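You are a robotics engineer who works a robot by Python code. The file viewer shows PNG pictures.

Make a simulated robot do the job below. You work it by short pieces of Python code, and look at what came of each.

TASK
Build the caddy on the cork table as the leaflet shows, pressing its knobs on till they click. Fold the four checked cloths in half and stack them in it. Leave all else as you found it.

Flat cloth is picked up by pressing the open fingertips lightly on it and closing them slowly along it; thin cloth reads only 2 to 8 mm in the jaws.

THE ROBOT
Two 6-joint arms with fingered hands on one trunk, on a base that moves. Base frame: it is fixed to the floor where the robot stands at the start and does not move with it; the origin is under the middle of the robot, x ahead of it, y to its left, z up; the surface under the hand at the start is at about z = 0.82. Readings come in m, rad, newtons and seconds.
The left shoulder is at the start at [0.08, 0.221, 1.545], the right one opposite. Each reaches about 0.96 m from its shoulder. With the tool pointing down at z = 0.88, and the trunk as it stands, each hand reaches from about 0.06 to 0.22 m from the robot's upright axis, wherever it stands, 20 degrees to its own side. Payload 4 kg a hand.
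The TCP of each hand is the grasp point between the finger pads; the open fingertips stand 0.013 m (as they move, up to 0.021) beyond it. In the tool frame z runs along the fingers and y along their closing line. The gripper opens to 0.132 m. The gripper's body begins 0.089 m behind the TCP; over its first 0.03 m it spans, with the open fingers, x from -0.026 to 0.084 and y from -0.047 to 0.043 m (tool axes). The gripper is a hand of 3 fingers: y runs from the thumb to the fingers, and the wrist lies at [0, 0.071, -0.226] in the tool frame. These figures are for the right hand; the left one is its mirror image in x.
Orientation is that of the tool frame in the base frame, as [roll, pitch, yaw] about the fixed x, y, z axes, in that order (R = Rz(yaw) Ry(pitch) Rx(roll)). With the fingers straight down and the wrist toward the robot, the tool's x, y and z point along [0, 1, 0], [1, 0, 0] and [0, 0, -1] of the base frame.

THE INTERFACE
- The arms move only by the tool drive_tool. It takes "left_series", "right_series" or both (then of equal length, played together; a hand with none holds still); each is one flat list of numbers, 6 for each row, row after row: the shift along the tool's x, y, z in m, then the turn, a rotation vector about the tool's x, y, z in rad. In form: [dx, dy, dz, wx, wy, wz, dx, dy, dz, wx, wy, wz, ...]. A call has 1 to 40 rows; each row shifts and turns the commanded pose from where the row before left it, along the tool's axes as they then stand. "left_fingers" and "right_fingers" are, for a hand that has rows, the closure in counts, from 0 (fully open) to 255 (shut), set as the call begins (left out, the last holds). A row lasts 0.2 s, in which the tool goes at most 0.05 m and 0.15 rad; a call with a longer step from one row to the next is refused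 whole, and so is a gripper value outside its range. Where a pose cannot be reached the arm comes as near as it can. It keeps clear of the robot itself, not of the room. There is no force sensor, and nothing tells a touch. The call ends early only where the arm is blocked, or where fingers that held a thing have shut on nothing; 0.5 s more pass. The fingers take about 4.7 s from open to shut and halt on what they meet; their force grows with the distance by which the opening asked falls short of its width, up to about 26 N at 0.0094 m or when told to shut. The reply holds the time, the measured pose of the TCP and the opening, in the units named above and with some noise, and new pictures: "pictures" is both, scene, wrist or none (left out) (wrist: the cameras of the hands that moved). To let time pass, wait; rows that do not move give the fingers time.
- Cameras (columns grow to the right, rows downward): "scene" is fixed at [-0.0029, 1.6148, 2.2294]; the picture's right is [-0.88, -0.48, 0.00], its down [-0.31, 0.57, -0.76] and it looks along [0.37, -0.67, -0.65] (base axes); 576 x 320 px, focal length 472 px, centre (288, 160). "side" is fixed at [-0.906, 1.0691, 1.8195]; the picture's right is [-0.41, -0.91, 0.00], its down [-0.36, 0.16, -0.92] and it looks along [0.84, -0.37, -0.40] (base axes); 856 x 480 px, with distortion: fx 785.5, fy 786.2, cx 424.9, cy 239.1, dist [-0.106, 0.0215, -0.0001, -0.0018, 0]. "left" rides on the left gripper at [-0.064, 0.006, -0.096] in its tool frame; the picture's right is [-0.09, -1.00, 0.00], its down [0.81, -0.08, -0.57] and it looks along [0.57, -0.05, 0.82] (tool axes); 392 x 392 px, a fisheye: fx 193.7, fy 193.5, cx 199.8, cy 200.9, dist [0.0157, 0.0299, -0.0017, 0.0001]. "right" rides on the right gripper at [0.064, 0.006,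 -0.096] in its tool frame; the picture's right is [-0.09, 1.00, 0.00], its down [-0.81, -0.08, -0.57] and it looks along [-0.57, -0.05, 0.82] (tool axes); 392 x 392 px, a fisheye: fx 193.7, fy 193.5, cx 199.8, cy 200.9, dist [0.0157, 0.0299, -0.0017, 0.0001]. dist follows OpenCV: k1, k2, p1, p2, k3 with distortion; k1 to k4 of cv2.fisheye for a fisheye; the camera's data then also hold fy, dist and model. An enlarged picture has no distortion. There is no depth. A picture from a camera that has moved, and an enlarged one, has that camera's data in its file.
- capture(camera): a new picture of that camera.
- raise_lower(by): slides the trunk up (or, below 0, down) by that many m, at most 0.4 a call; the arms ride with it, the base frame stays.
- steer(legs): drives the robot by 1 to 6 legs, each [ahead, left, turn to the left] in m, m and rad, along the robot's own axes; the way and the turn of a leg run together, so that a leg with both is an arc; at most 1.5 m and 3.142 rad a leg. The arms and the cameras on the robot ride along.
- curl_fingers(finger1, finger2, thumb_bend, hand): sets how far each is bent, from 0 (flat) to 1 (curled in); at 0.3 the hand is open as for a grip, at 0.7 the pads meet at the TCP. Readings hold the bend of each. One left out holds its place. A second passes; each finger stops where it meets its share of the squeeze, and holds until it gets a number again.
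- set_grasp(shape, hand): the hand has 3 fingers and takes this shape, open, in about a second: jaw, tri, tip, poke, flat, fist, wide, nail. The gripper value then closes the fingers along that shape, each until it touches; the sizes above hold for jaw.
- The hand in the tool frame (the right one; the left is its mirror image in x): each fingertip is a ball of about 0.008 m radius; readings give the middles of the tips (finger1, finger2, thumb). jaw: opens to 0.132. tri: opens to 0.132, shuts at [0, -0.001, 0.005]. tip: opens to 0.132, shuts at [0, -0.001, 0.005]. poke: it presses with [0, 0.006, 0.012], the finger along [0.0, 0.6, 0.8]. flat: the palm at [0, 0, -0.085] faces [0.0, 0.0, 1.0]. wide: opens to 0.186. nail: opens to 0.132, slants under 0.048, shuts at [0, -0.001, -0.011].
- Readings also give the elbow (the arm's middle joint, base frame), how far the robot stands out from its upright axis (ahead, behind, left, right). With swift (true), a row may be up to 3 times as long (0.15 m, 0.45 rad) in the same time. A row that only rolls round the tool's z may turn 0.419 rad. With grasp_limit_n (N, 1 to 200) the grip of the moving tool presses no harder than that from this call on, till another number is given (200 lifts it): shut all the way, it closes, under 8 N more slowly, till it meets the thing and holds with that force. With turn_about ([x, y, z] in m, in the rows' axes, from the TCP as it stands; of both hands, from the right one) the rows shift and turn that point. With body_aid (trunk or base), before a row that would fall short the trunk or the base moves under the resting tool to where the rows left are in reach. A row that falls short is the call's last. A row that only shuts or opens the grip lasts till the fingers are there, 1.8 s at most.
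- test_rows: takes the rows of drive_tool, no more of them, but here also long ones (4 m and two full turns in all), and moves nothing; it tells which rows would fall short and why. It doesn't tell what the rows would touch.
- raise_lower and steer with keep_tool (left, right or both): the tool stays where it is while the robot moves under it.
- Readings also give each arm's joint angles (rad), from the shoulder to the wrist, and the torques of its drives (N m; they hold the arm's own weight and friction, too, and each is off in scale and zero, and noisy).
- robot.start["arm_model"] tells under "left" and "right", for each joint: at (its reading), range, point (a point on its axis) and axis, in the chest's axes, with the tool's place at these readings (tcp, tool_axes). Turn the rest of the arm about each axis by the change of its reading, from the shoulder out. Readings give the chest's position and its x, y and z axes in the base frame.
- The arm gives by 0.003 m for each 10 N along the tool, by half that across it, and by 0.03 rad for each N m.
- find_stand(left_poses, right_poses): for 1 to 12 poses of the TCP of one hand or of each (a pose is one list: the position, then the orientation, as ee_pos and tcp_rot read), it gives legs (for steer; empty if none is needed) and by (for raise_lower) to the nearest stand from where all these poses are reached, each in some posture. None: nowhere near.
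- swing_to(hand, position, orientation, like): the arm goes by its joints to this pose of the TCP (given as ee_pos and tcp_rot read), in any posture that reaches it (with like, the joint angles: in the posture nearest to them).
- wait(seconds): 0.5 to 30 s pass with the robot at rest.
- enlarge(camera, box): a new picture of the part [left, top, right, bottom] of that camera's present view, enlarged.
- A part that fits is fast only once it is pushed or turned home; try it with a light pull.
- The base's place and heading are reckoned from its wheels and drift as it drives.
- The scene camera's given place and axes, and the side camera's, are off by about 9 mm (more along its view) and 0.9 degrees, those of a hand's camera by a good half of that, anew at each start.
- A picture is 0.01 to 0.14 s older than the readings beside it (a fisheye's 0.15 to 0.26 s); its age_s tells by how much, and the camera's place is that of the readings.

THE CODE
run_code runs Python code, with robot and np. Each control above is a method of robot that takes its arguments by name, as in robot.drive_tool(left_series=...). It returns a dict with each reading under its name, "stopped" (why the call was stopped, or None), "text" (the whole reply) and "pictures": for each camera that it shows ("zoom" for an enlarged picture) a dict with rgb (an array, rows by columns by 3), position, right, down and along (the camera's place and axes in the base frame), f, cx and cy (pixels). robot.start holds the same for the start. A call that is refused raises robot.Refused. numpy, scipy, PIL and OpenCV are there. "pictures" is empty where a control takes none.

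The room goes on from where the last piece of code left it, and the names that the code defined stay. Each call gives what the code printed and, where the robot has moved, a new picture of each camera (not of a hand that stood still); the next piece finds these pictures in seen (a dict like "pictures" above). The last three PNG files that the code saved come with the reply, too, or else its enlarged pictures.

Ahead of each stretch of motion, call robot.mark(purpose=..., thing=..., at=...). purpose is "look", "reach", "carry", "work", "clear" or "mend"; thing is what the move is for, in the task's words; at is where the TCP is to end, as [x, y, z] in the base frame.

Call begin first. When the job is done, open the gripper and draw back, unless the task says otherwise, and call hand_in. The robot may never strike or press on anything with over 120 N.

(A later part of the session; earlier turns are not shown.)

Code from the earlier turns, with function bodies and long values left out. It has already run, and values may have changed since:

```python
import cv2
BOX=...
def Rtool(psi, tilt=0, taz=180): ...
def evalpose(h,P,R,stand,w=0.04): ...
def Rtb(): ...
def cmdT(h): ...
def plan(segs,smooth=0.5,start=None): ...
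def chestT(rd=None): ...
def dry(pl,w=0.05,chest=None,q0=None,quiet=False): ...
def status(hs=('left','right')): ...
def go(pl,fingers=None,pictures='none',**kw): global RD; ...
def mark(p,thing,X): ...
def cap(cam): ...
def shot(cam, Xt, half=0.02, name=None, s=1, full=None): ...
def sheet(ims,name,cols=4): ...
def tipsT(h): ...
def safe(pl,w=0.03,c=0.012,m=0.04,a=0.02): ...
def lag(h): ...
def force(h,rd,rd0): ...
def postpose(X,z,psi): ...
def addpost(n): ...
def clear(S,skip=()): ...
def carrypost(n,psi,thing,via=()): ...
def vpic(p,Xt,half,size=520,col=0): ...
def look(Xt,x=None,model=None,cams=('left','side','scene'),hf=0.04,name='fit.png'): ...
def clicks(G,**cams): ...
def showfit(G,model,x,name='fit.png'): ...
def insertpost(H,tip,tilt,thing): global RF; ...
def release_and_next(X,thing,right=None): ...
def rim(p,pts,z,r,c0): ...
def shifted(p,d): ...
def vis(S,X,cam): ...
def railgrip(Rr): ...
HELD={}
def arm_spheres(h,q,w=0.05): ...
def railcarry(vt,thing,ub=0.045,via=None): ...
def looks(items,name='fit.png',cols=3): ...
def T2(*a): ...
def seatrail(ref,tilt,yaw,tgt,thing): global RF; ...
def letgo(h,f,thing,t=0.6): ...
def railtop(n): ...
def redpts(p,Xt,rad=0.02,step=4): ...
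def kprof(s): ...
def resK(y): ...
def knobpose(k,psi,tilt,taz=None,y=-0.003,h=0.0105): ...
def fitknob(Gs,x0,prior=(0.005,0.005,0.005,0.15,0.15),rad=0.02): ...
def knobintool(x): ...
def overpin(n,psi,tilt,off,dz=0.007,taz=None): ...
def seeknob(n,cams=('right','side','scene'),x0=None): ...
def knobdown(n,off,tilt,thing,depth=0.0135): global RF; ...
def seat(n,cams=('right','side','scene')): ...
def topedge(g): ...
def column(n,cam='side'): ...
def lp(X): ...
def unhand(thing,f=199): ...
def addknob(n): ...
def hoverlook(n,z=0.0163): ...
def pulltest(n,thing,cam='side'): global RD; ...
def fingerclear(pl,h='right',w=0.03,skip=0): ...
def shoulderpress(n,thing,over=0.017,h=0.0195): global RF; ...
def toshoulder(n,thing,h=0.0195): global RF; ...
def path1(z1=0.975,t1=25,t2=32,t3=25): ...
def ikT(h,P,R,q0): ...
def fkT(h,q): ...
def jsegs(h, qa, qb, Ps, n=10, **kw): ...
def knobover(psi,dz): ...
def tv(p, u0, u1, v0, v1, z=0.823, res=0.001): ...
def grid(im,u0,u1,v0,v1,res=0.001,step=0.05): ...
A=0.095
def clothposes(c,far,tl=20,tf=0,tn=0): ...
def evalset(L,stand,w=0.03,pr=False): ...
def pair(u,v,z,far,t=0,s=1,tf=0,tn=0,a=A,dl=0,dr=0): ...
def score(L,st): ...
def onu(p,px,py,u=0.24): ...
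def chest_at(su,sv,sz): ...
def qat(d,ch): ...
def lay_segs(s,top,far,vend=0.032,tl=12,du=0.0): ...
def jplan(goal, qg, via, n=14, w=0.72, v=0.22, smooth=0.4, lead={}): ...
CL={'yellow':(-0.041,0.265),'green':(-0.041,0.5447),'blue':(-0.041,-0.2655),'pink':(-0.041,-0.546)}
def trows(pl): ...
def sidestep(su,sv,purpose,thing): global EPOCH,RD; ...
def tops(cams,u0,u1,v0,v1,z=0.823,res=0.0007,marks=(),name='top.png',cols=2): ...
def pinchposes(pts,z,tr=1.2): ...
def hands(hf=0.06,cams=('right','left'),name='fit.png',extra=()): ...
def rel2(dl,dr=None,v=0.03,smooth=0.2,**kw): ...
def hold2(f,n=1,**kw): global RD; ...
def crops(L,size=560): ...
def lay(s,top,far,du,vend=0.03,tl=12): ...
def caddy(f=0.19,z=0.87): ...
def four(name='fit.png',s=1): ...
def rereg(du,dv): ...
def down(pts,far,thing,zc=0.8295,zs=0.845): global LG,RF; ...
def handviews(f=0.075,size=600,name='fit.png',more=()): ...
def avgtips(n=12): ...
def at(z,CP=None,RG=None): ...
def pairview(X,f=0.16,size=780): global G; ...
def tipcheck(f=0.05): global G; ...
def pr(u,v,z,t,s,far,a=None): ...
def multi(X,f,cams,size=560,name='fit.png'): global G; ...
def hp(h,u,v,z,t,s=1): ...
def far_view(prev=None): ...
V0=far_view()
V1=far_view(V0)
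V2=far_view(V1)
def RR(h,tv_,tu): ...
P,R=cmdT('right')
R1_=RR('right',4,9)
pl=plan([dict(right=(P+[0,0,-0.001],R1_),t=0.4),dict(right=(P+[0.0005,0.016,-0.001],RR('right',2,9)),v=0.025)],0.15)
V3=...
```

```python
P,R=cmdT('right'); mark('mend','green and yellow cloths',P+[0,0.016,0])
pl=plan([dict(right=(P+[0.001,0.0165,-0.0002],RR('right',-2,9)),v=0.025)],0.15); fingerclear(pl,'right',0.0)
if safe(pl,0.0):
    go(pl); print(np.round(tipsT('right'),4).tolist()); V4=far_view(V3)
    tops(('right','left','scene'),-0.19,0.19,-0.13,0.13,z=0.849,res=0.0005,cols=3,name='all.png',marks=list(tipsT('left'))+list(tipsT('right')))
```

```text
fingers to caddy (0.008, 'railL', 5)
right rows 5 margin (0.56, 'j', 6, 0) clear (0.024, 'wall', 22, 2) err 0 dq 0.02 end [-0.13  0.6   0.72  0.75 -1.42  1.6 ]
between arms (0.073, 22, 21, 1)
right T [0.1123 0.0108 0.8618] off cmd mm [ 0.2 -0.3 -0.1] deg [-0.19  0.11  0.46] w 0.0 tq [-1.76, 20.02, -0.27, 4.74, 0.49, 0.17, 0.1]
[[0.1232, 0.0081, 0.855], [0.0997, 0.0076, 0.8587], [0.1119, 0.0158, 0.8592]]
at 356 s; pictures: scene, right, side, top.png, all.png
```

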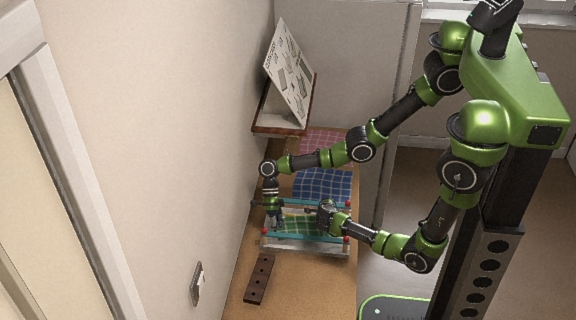

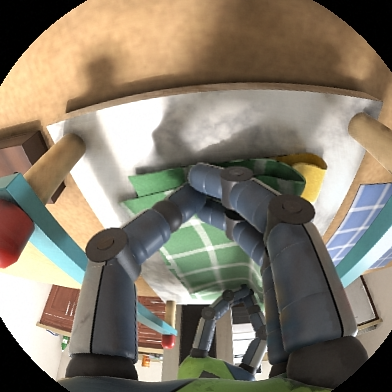

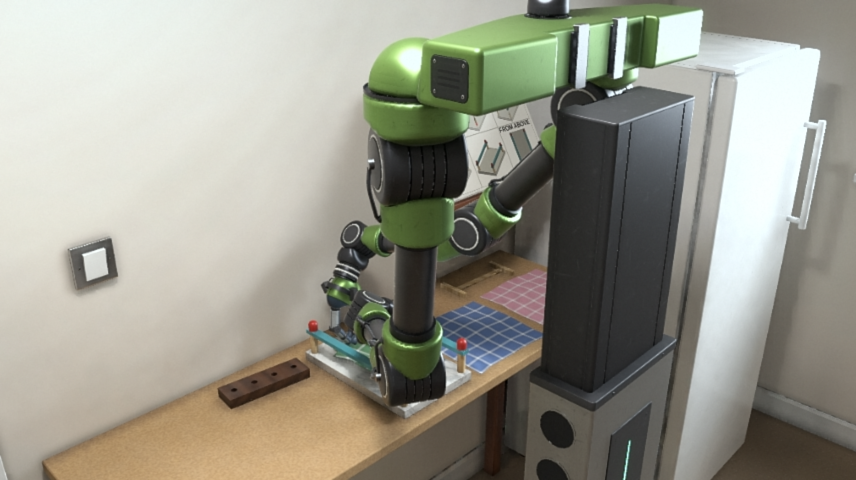

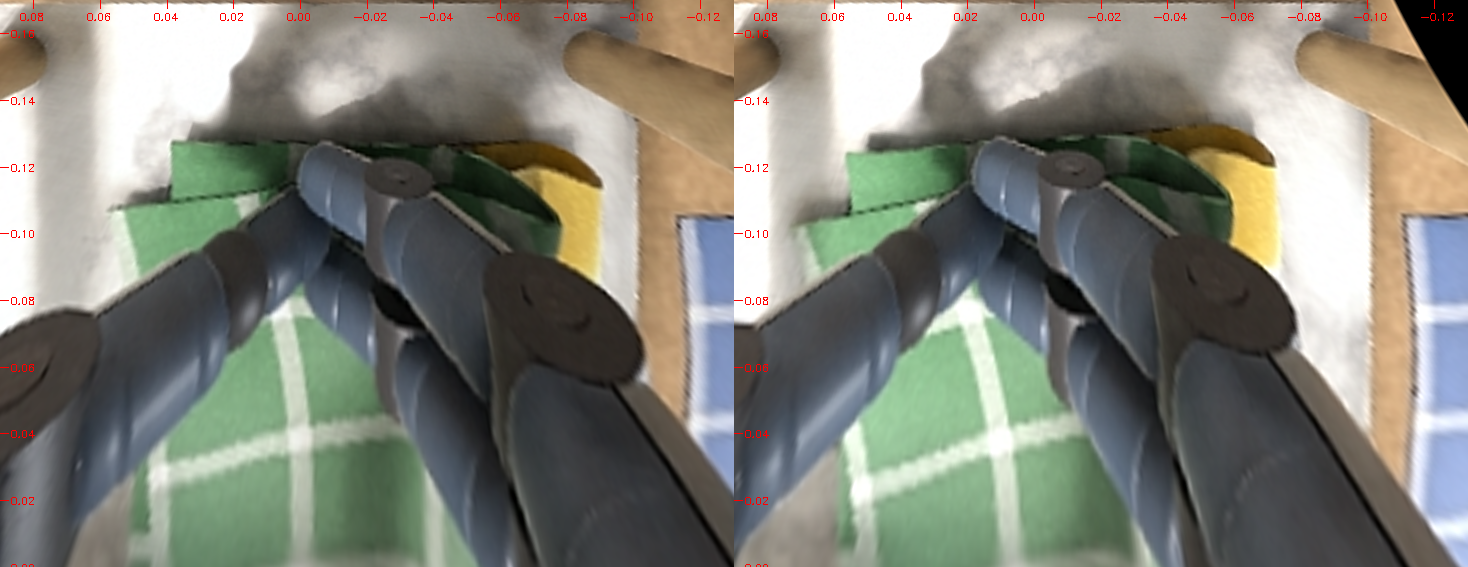

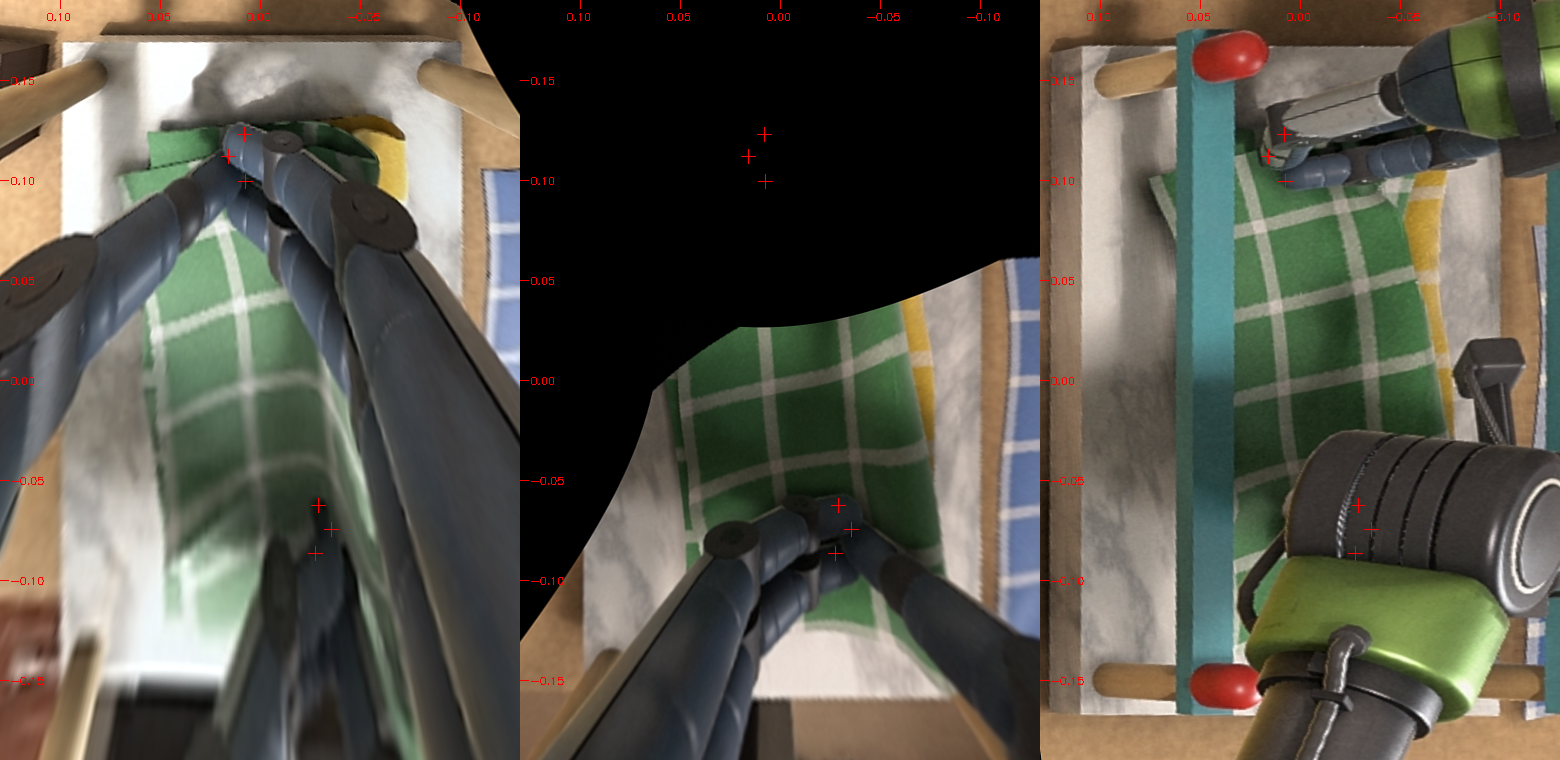

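```python
GN=multi([-0.11,-0.05,0.865],0.06,('right','left','scene'),name='near.png')
import io,contextlib
for t in(25,30,35,40):
    out=[]
    for v in(-0.046,-0.05,-0.054,-0.058,-0.062):
        with contextlib.redirect_stdout(io.StringIO()): out.append(min(fingerclear({'left':[hp('left',u,v,0.867,t)]},'left',0.0) for u in(-0.08,-0.125)))
    print(t,out,evalpose('left',*hp('left',-0.125,-0.055,0.867,t),(*chestT()[0][:2],0,1.49))[0].round(2))
```

```text
25 [0.001, -0.001, -0.004, -0.006, -0.008] [-0.61 -0.06  0.    1.53  1.11 -0.98  1.75]
30 [0.004, 0.002, -0.001, -0.005, -0.009] [-0.57 -0.08  0.    1.5   1.25 -0.98  1.63]
35 [0.008, 0.005, 0.001, -0.003, -0.007] [-0.54 -0.08  0.    1.46  1.38 -1.    1.51]
40 [0.012, 0.008, 0.004, -0.0, -0.004] [-0.51 -0.08  0.    1.41  1.51 -1.04  1.39]
at 359 s; pictures: near.png
```

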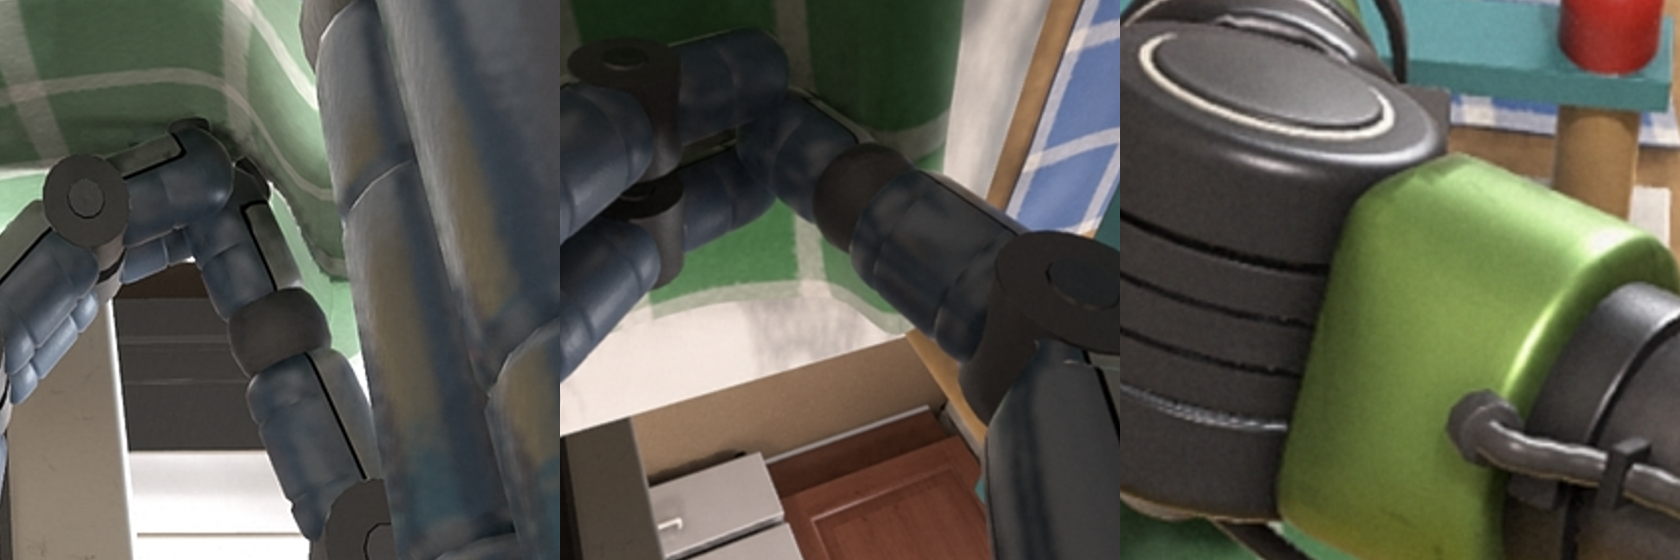

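```python
SG=[dict(left=hp('left',-0.08,-0.035,0.89,28),v=0.05),dict(left=hp('left',-0.096,-0.052,0.888,36),v=0.05,w=0.4),dict(left=hp('left',-0.108,-0.052,0.868,36),v=0.035),dict(left=hp('left',-0.122,-0.052,0.864,36),v=0.03)]
pl=plan(SG,0.25)
if fingerclear(pl,'left',0.0)>0.002 and safe(pl,0.0):
    mark('work','green cloth (smooth the fold)',pl['left'][-1][0]); go(pl); print(np.round(tipsT('left'),4).tolist())
    a=crops((('right',[-0.115,-0.05,0.86],0.06),('left',[-0.115,-0.05,0.86],0.06)),600)
    pl=plan([dict(left=hp('left',-0.122,-0.048,0.892,34),right=(cmdT('right')[0]+[0,-0.002,0.028],RR('right',0,5)),v=0.05),dict(left=hp('left',-0.115,0.0,0.945,12),right=hp('right',0.1,-0.01,0.945,0),v=0.1)],0.3)
    fc=min(fingerclear(pl,'left',0.0),fingerclear(pl,'right',0.0))
    if fc>0.002 and safe(pl,0.0):
        mark('clear','green cloth',pl['right'][-1][0]); go(pl)
        sheet(a+crops((('right',[-0.115,-0.05,0.86],0.06),('left',[-0.115,-0.05,0.86],0.06),('side',[0,0,0.87],0.19),('scene',[0,0,0.87],0.19)),600),'fit.png',2)
        tops(('right','left','scene'),-0.19,0.19,-0.13,0.13,z=0.85,res=0.0005,cols=3)
```

```text
fingers to caddy (0.004, 'railR', 8)
left rows 13 margin (0.9, 'j', 6, 3) clear (0.023, 'postH3', 18, 12) err 0 dq 0.08 end [-0.52 -0.08  1.44  1.41 -1.02  1.47]
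between arms (0.067, 22, 21, 0)
left T [-0.1216 -0.0515  0.8637] off cmd mm [ 0.4  1.2 -1. ] deg [0.39 0.06 0.  ] w 0.0 tq [-0.61, 6.28, -1.06, 6.31, 0.87, -0.05, 0.01]
[[-0.1098, -0.0513, 0.8576], [-0.1338, -0.0499, 0.857], [-0.1226, -0.0558, 0.8624]]
fingers to caddy (0.004, 'railR', 0)
fingers to caddy (0.008, 'railL', 0)
left rows 8 margin (0.7, 'j', 4, 8) clear (0.023, 'postH3', 18, 0) err 0 dq 0.16 end [-0.56 -0.07  1.86  0.77 -1.29  2.11]
right rows 8 margin (0.39, 'j', 6, 8) clear (0.024, 'wall', 22, 0) err 0 dq 0.11 end [-0.11  0.38  1.35  0.69 -1.62  1.75]
between arms (0.052, 19, 51, 8)
left T [-0.1155 -0.0003  0.945 ] off cmd mm [-0.1  1.  -1. ] deg [ 0.22 -0.23  0.  ] w 0.0 tq [0.12, 8.08, -1.13, 6.92, 0.52, 0.27, 0.1]
right T [ 0.1003 -0.0104  0.9443] off cmd mm [ 0.8 -0.4 -0.7] deg [0.09 0.11 0.25] w 0.0 tq [-0.95, 17.62, -0.22, 5.38, 0.32, 0.24, 0.15]
at 364 s; pictures: scene, right, left, side, fit.png, top.png
```

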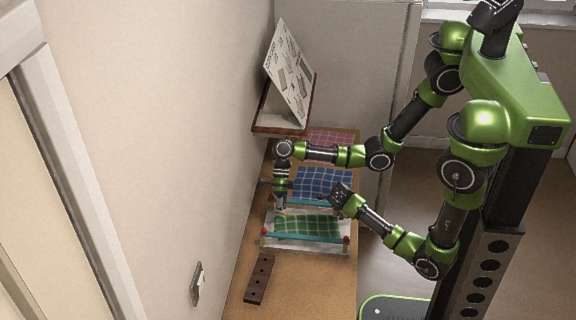

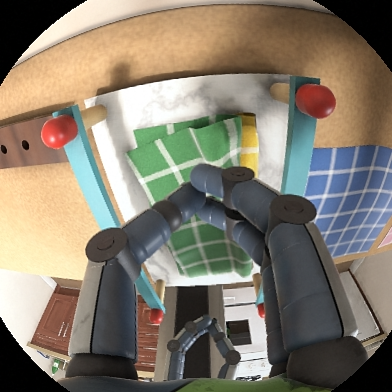

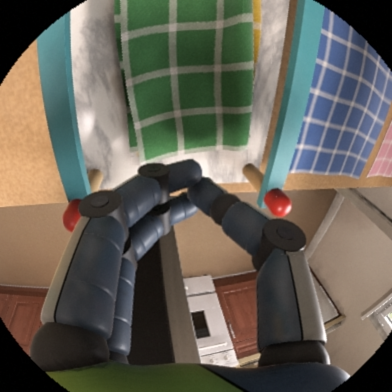

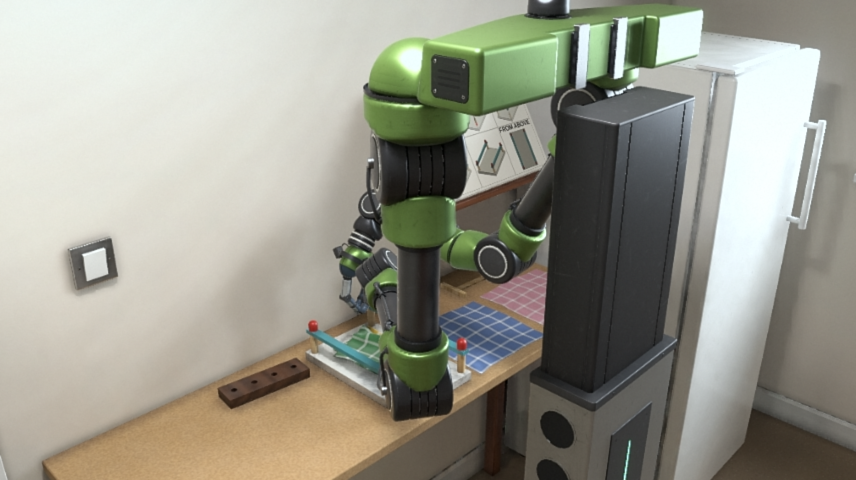

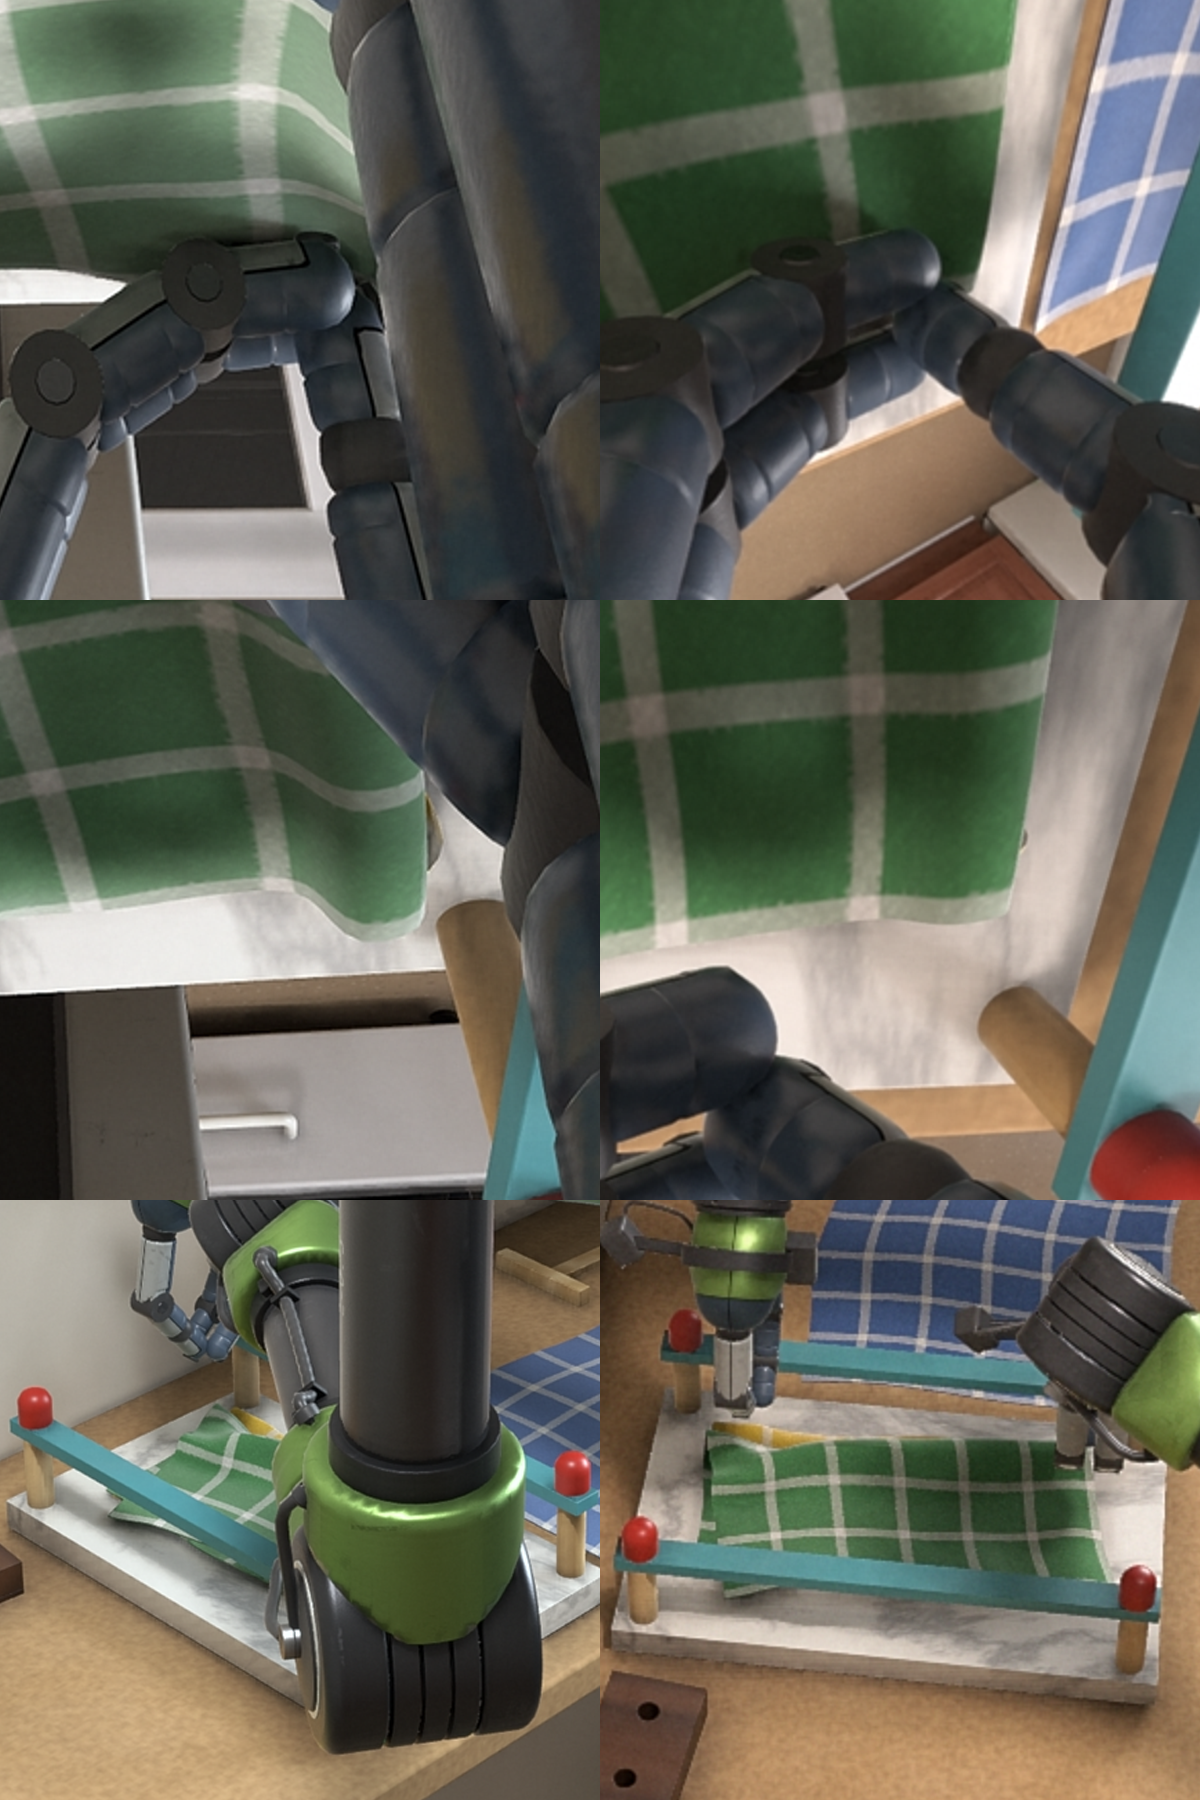

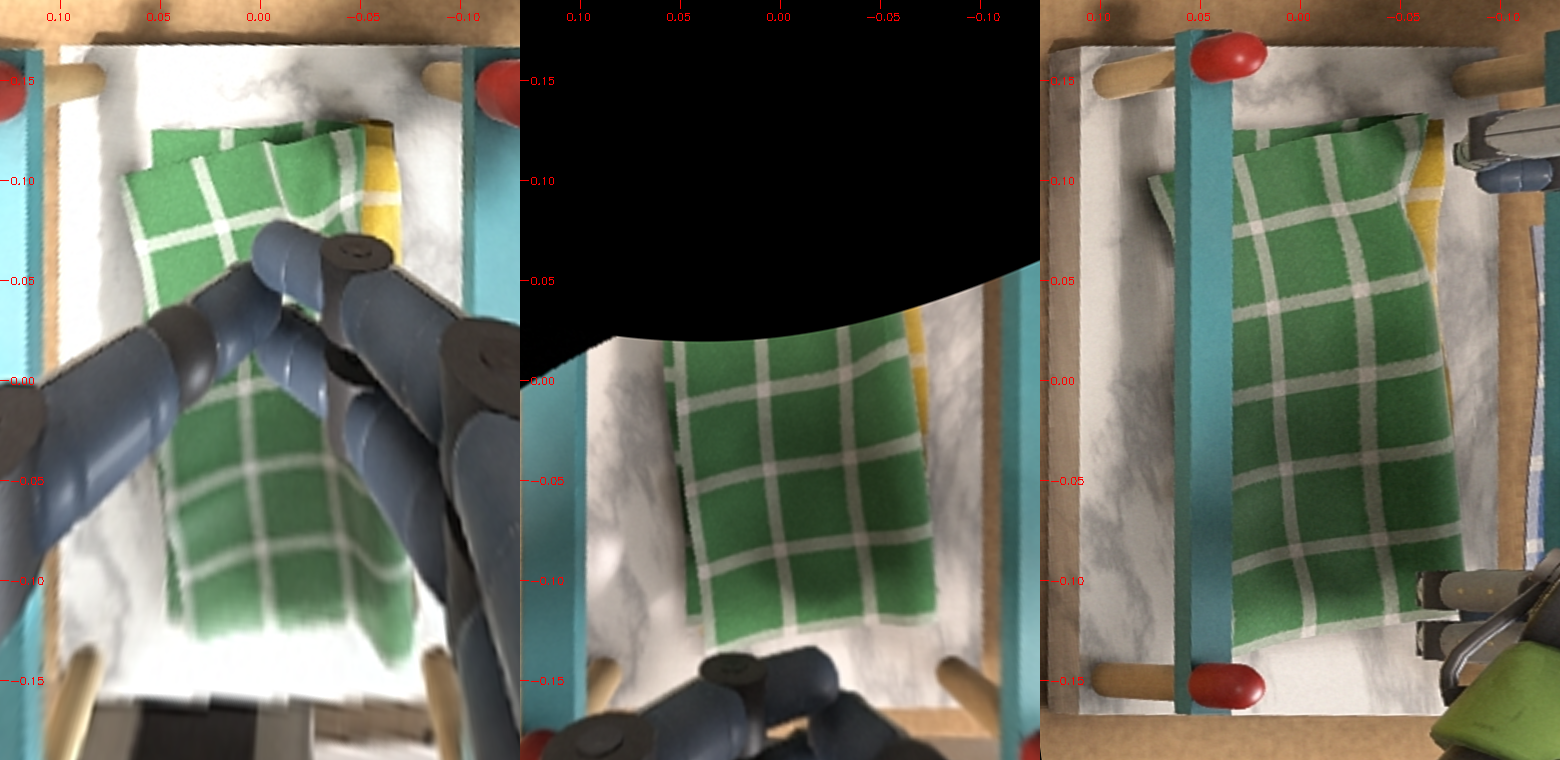

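```python
a=robot.capture(camera='scene')['pictures']['scene']['rgb']; b=robot.capture(camera='side')['pictures']['side']['rgb']
sheet([cv2.resize(a,None,fx=1.6,fy=1.6,interpolation=cv2.INTER_CUBIC),b],'all.png',2)
tops(['side','scene'],-0.22,0.25,-0.72,0.15,res=0.0009,cols=2)
status(['left','right']); print(chestT()[0]); print(CL)
```

```text
left T [-0.1155 -0.0003  0.945 ] off cmd mm [-0.1  1.  -1. ] deg [ 0.22 -0.23  0.  ] w 0.0 tq [0.12, 8.08, -1.13, 6.92, 0.52, 0.27, 0.1]
right T [ 0.1003 -0.0104  0.9443] off cmd mm [ 0.8 -0.4 -0.7] deg [0.09 0.11 0.25] w 0.0 tq [-0.95, 17.62, -0.22, 5.38, 0.32, 0.24, 0.15]
[-0.4891  0.0846  1.4902]
{'yellow': (-0.041, 0.265), 'green': (-0.041, 0.5447), 'blue': (-0.041, -0.2655), 'pink': (-0.041, -0.546)}
at 364 s; pictures: all.png, top.png
```

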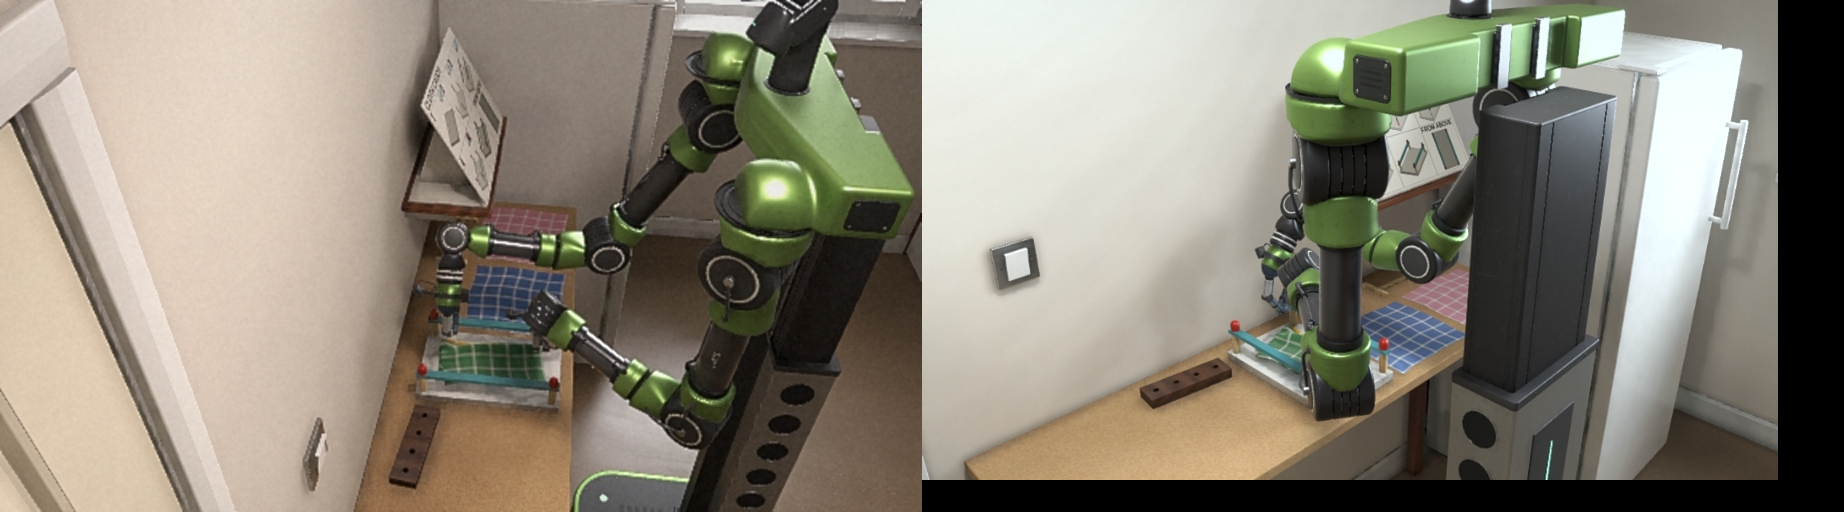

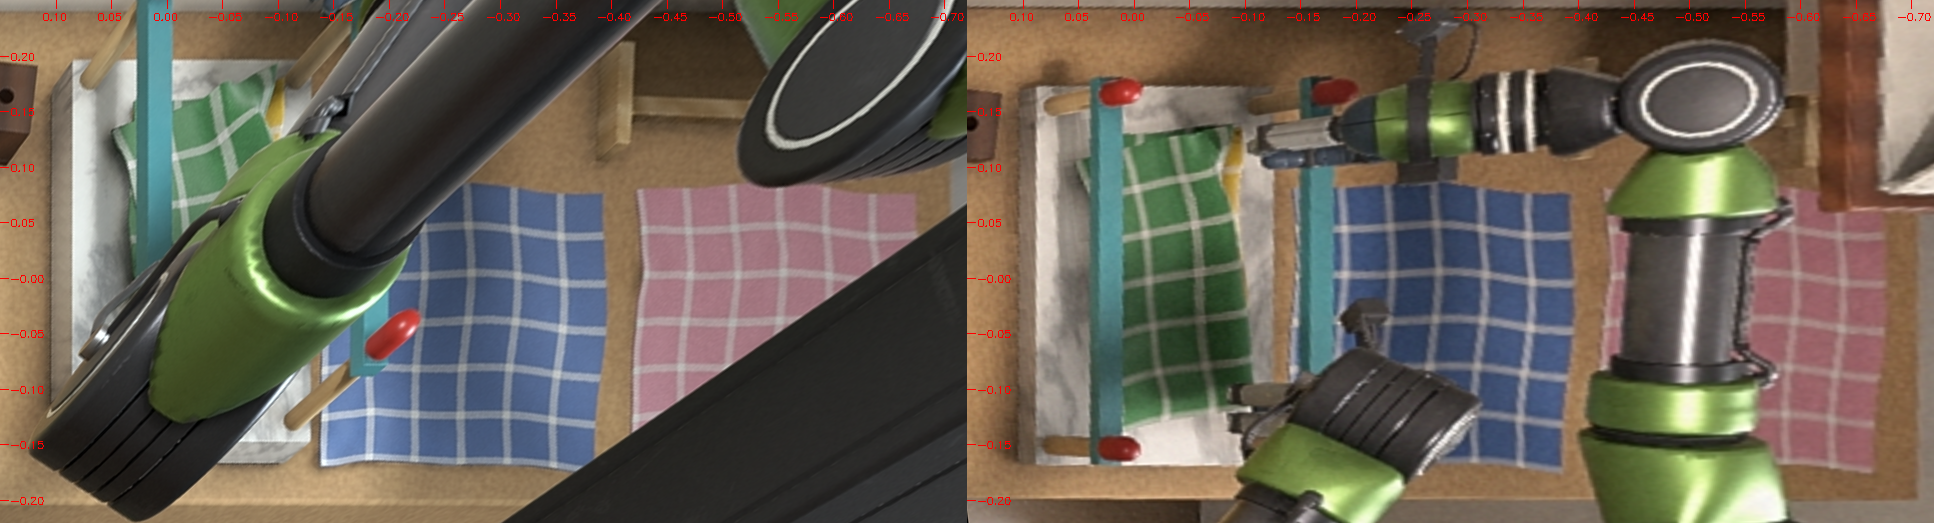

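```python
tops(['right','left'],-0.17,0.17,-0.13,0.13,z=0.852,res=0.0005,cols=2,name='top.png')
sheet(crops((('side',[-0.04,-0.265,0.825],0.16),('scene',[-0.04,-0.265,0.825],0.16)),800),'fit.png',2)
print({k:v for k,v in BOX.items()})
```

```text
{'wall': ([0.24, -2, 0], [1, 2, 3]), 'shelf': ([0.018, -0.675, 1.134], [0.24, -0.203, 1.156]), 'leaf': ([0.035, -0.66, 1.15], [0.24, -0.225, 1.43]), 'br1': ([0.105, -0.262, 1.092], [0.24, -0.216, 1.14]), 'br2': ([0.105, -0.66, 1.092], [0.24, -0.61, 1.14]), 'table': ([-0.2, -0.71, 0.78], [0.24, 0.71, 0.8215]), 'fridge': ([-0.43, -1.4, 0], [0.24, -0.742, 1.46]), 'postH1': ([np.float64(0.1377537421173558), np.float64(-0.10229946726007227), 0.84], [np.float64(0.16175374211735583), np.float64(-0.07829946726007228), 0.928]), 'postH2': ([np.float64(0.1379413336002824), np.float64(0.07749422254780977), 0.84], [np.float64(0.16194133360028243), np.float64(0.10149422254780976), 0.928]), 'postH3': ([np.float64(-0.16169081574594435), np.float64(0.07775008226264013), 0.84], [np.float64(-0.13769081574594433), np.float64(0.10175008226264012), 0.928]), 'postH4': ([np.float64(-0.1623), np.float64(-0.10099999999999999), 0.84], [np.float64(-0.13829999999999998), np.float64(-0.077), 0.928]), 'railL': ([-0.166, 0.079, 0.893], [0.166, 0.101, 0.904]), 'railR': ([-0.166, -0.101, 0.893], [0.166, -0.079, 0.904]), 'switch': ([0.22, 0.47, 1.13], [0.24, 0.59, 1.25]), 'holder': ([0.105, 0.12, 0.82], [0.175, 0.36, 0.846]), 'stand': ([0.085, -0.62, 0.82], [0.21, -0.37, 0.86])}
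at 364 s; pictures: top.png, fit.png
```

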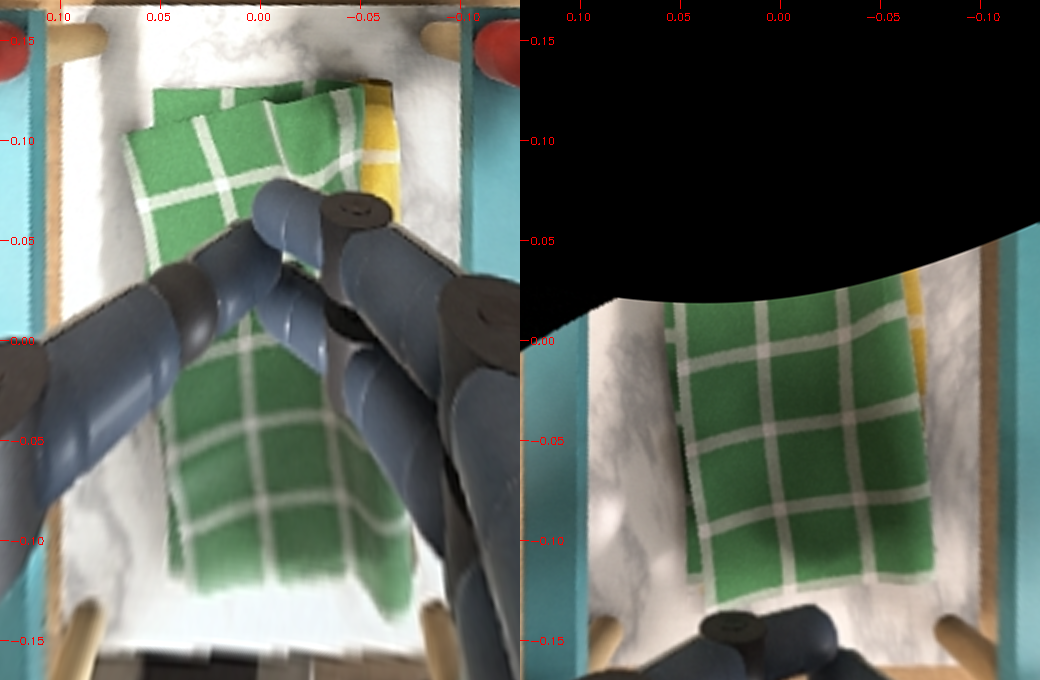

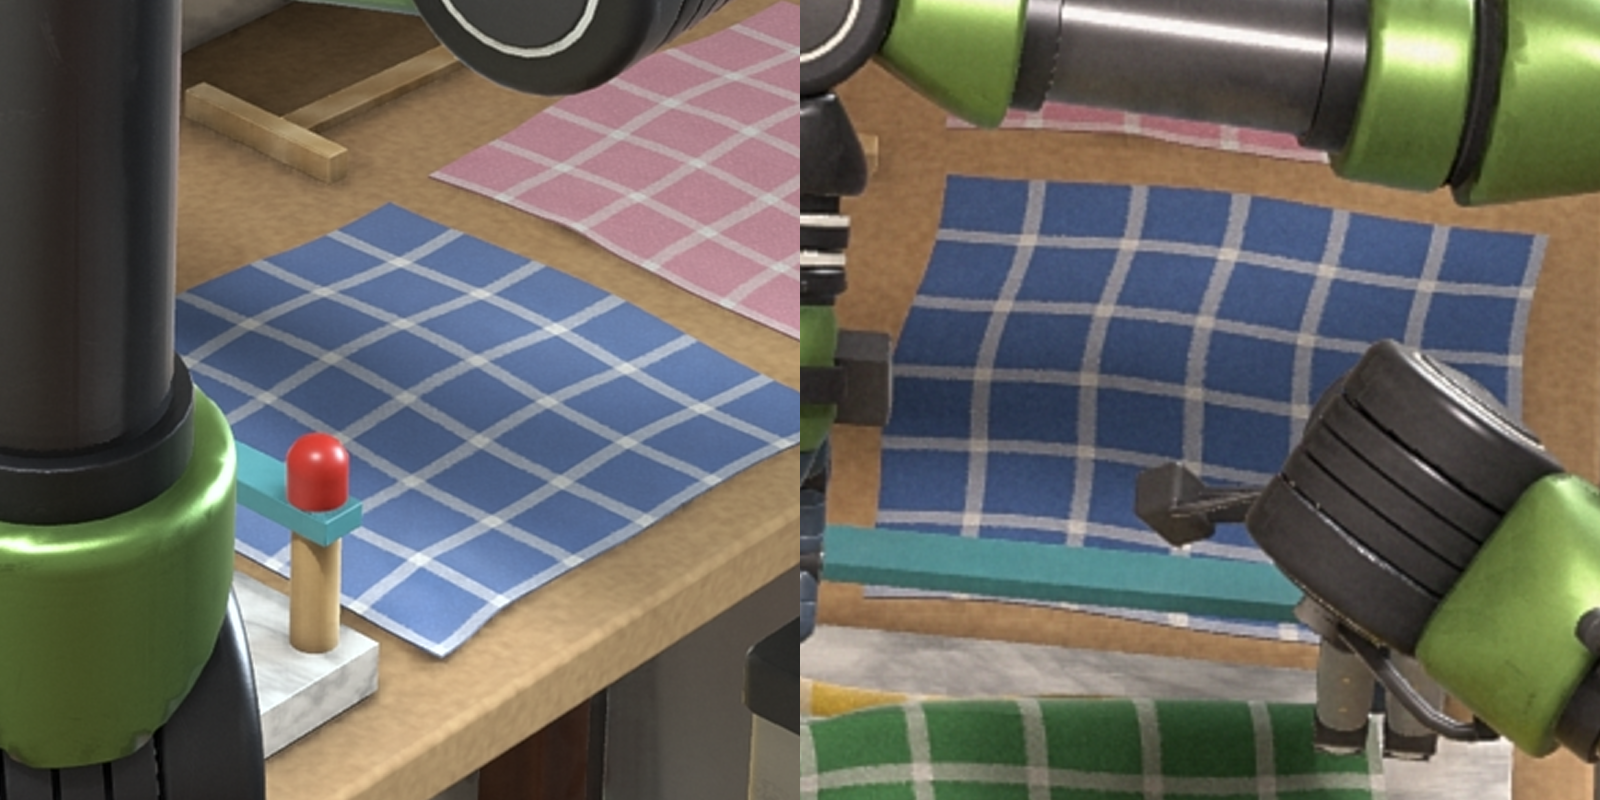

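```python
print(A, HELD.keys())
RL,RRt=Rtool(90),Rtool(-90)
best=[]
goal=pair(-0.041,-0.015,0.96,'left',a=0.092)
for lv,lu in((0.12,-0.09),(0.14,-0.07),(0.10,-0.12),(0.16,-0.06)):
  for rv in(-0.07,-0.10):
    segs=[dict(left=([lu-0.02,lv*0.8,0.96],RL),right=([0.03,-0.045,0.96],RRt),v=0.2),
          dict(left=([lu+0.04,lv,0.96],RL),right=([-0.06,rv,0.96],RRt),v=0.2),
          dict(left=([0.04,lv*0.65,0.96],RL),right=([-0.14,rv+0.01,0.96],RRt),v=0.2),
          dict(goal,v=0.2)]
    pl=plan(segs,0.4); Q,wo,mu=dry(pl,0.05,quiet=True)
    print(lv,lu,rv,len(pl['left'])-1,wo,mu)
```

```text
0.095 dict_keys([])
0.12 -0.09 -0.07 12 {'left': [(0.39, 'j', 6, 6), (0.097, 'postH3', 18, 0), 0, 0.13], 'right': [(0.19, 'j', 6, 6), (0.037, 'shelf', 44, 4), 0, 0.12]} (0.039, 15, 15, 6)
0.12 -0.09 -0.1 12 {'left': [(0.39, 'j', 6, 6), (0.097, 'postH3', 18, 0), 0, 0.13], 'right': [(0.13, 'j', 6, 7), (0.026, 'shelf', 44, 5), 0, 0.12]} (0.047, 21, 22, 12)
0.14 -0.07 -0.07 13 {'left': [(0.36, 'j', 6, 6), (0.097, 'postH3', 18, 0), 0, 0.11], 'right': [(0.19, 'j', 6, 7), (0.034, 'shelf', 44, 5), 0, 0.11]} (0.047, 21, 22, 13)
0.14 -0.07 -0.1 13 {'left': [(0.36, 'j', 6, 7), (0.097, 'postH3', 18, 0), 0, 0.11], 'right': [(0.14, 'j', 6, 7), (0.025, 'shelf', 44, 5), 0, 0.1]} (0.047, 21, 22, 13)
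0.1 -0.12 -0.07 12 {'left': [(0.43, 'j', 6, 6), (0.097, 'postH3', 18, 0), 0, 0.13], 'right': [(0.19, 'j', 6, 6), (0.034, 'shelf', 44, 4), 0, 0.14]} (0.02, 15, 15, 6)
0.1 -0.12 -0.1 12 {'left': [(0.43, 'j', 6, 6), (0.097, 'postH3', 18, 0), 0, 0.13], 'right': [(0.13, 'j', 6, 7), (0.025, 'shelf', 44, 4), 0, 0.14]} (0.047, 21, 22, 12)
0.16 -0.06 -0.07 13 {'left': [(0.34, 'j', 6, 6), (0.097, 'postH3', 18, 0), 0, 0.1], 'right': [(0.19, 'j', 6, 7), (0.036, 'shelf', 44, 5), 0, 0.12]} (0.047, 21, 22, 13)
0.16 -0.06 -0.1 14 {'left': [(0.33, 'j', 6, 7), (0.097, 'postH3', 18, 0), 0, 0.1], 'right': [(0.14, 'j', 6, 8), (0.023, 'shelf', 44, 6), 0, 0.1]} (0.047, 21, 22, 14)
at 364 s; pictures: none, as the robot has not moved
```

```python
lv,lu,rv=0.13,-0.08,-0.07
goal=pair(-0.041,-0.015,0.96,'left',a=0.092)
segs=[dict(left=([lu-0.02,lv*0.8,0.96],RL),right=([0.03,-0.045,0.96],RRt),v=0.2),
      dict(left=([lu+0.04,lv,0.96],RL),right=([-0.06,rv,0.96],RRt),v=0.2),
      dict(left=([0.04,lv*0.65,0.96],RL),right=([-0.14,rv+0.01,0.96],RRt),v=0.2),
      dict(goal,v=0.2)]
pl=plan(segs,0.4); trows(pl)
fingerclear(pl,'left',0.05); fingerclear(pl,'right',0.05)
ch=chest_at(-0.489,-0.092,1.49); g2=pair(-0.041,-0.19,0.96,'left',a=0.092)
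print(evalset([('after',g2),('pinch',pair(-0.041,-0.2655,0.833,'left',a=0.092))],(-0.489,-0.092,0,1.49),0.05,True))
if safe(pl,0.05):
    mark('reach','blue cloth',goal['right'][0]); go(pl,fingers={'left':158,'right':158},grasp_limit_n=12)
```

```text
every row is in reach
left fingertips at the last pose, as now bent (base frame): [[0.603, 0.542, 0.955], [0.581, 0.533, 0.955], [0.595, 0.529, 0.957]]
right fingertips at the last pose, as now bent (base frame): [[0.437, 0.463, 0.955], [0.415, 0.453, 0.955], [0.423, 0.466, 0.957]]
fingers to caddy (0.015, 'postH3', 2)
fingers to caddy (0.019, 'postH4', 8)
  after left   e=0.000 q=[-0.49  0.4   1.35  0.62 -1.41  2.07] mg=0.60 (-0.001, 'shelf', 24)
  after right  e=0.000 q=[-0.19 -0.24  2.12  0.69 -1.69  1.91] mg=0.32 (0.089, 'shelf', 22)
   between 0.047 (np.int64(21), np.int64(22))
  pinch left   e=0.000 q=[-0.61  0.66  0.53  0.74 -0.9   1.79] mg=0.50 (0.025, 'br1', 40)
  pinch right  e=0.000 q=[ 0.08 -0.26  1.76  0.69 -1.57  1.47] mg=0.43 (0.089, 'table', 18)
   between 0.047 (np.int64(21), np.int64(22))
(0.32, (-0.001, 'shelf', 24), 0.047, 0.0)
left rows 12 margin (0.38, 'j', 6, 6) clear (0.097, 'postH3', 18, 0) err 0 dq 0.12 end [-0.49  0.41  1.34  0.61 -1.41  2.07]
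right rows 12 margin (0.19, 'j', 6, 7) clear (0.036, 'shelf', 44, 5) err 0 dq 0.12 end [-0.19 -0.24  2.12  0.69 -1.7   1.91]
between arms (0.047, 21, 22, 12)
left T [ 0.0516 -0.0134  0.9592] off cmd mm [ 0.6  1.6 -0.8] deg [ 0.21 -0.11  0.06] w 0.0502 tq [0.31, 17.16, -1.04, 6.42, 0.49, 0.08, 0.02]
right T [-0.1327 -0.0167  0.9608] off cmd mm [ 0.3 -1.7  0.8] deg [0.09 0.23 0.25] w 0.0498 tq [-1.02, 5.24, -0.33, 5.56, 0.34, 0.4, 0.1]
at 368 s; pictures: scene, right, left, side
```

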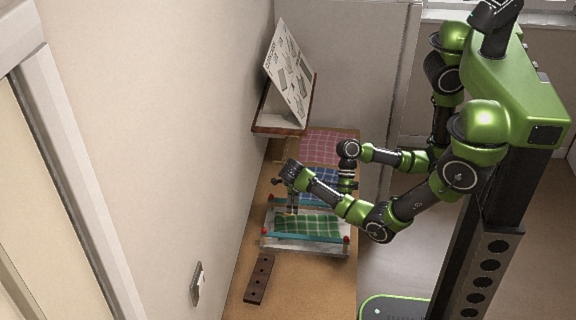

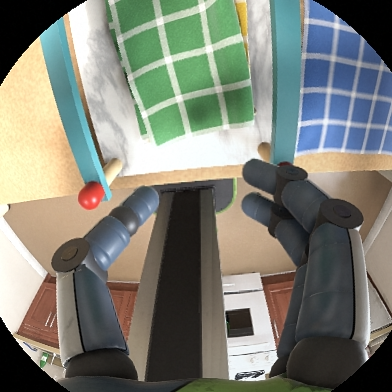

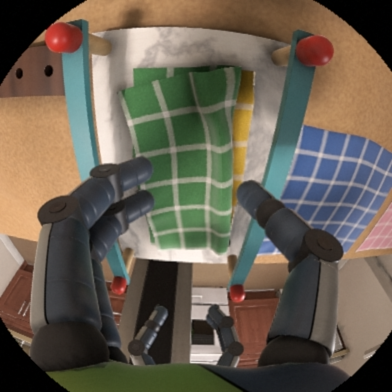

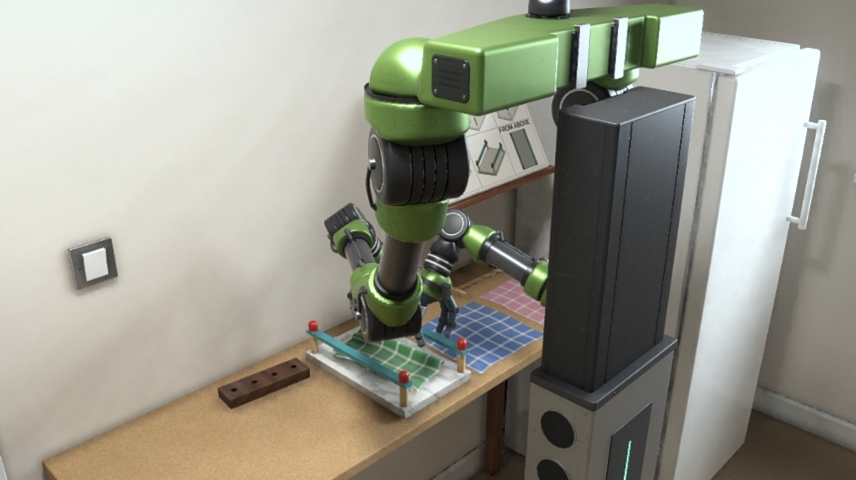

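```python
q,e,S=evalpose('left',*g2['left'],(-0.489,-0.092,0,1.49),0.05); print(np.round(S[18:45],3))
for sv in(-0.04,-0.055,-0.07,-0.09):
    g=pair(-0.041,-0.015+(sv-0.0846)*1.023,0.96,'left',a=0.092)
    print(sv,'after',evalset([('a',g)],(-0.489,sv,0,1.49),0.05),'pinch',evalset([('p',pair(-0.041,-0.2655,0.833,'left',a=0.092))],(-0.489,sv,0,1.49),0.05),
      'lay',evalset([('l',pair(0,0.035,0.89,'left',12,-1,a=0.092)),('l',pair(0,-0.09,0.98,'left',0,-1,a=0.092))],(-0.489,sv,0,1.49),0.02))
tops(['left','right'],-0.2,0.2,-0.30,0.13,z=0.8436,res=0.0006,cols=2,marks=[(0.167,0.105),(0.167,-0.105),(-0.167,0.105),(-0.167,-0.105)])
```

```text
[[ 0.051 -0.172  1.07   0.033]
 [ 0.051 -0.212  1.068  0.03 ]
 [ 0.051 -0.195  1.09   0.038]
 [ 0.015 -0.182  1.075  0.014]
 [ 0.119 -0.184  1.062  0.021]
 [ 0.096 -0.19   1.08   0.015]
 [ 0.051 -0.17   1.125  0.035]
 [ 0.051 -0.145  1.155  0.038]
 [ 0.051 -0.119  1.185  0.036]
 [ 0.044 -0.09   1.166  0.014]
 [ 0.048 -0.102  1.154  0.014]
 [ 0.061 -0.114  1.151  0.014]
 [ 0.076 -0.117  1.159  0.014]
 [ 0.084 -0.111  1.174  0.014]
 [ 0.081 -0.098  1.186  0.014]
 [ 0.068 -0.087  1.188  0.014]
 [ 0.053 -0.083  1.18   0.014]
 [ 0.018 -0.127  1.197  0.014]
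 [ 0.021 -0.14   1.185  0.014]
 [ 0.035 -0.151  1.183  0.014]
 [ 0.05  -0.155  1.191  0.014]
 [ 0.058 -0.149  1.205  0.014]
 [ 0.054 -0.136  1.217  0.014]
 [ 0.041 -0.125  1.22   0.014]
 [ 0.026 -0.121  1.211  0.014]
 [ 0.072 -0.089  1.16   0.012]
 [ 0.03  -0.15   1.211  0.012]]
-0.04 after (0.31, (0.033, 'shelf', 20), 0.047, 0.0) pinch (-1.73, (0.014, 'shelf', 45), 0.042, 0.021) lay (0.33, (0.059, 'wall', 22), 0.047, 0.0)
-0.055 after (0.31, (0.022, 'shelf', 20), 0.047, 0.0) pinch (0.35, (0.017, 'shelf', 41), 0.043, 0.011) lay (0.35, (0.059, 'wall', 22), 0.044, 0.0)
-0.07 after (0.31, (0.013, 'shelf', 20), 0.047, 0.0) pinch (0.27, (0.023, 'shelf', 45), 0.047, 0.001) lay (0.38, (0.059, 'wall', 22), 0.041, 0.0)
-0.09 after (0.3, (-0.004, 'shelf', 24), 0.047, 0.0) pinch (0.43, (0.025, 'br1', 40), 0.047, 0.0) lay (0.41, (0.059, 'wall', 22), 0.036, 0.0)
at 368 s; pictures: top.png
```

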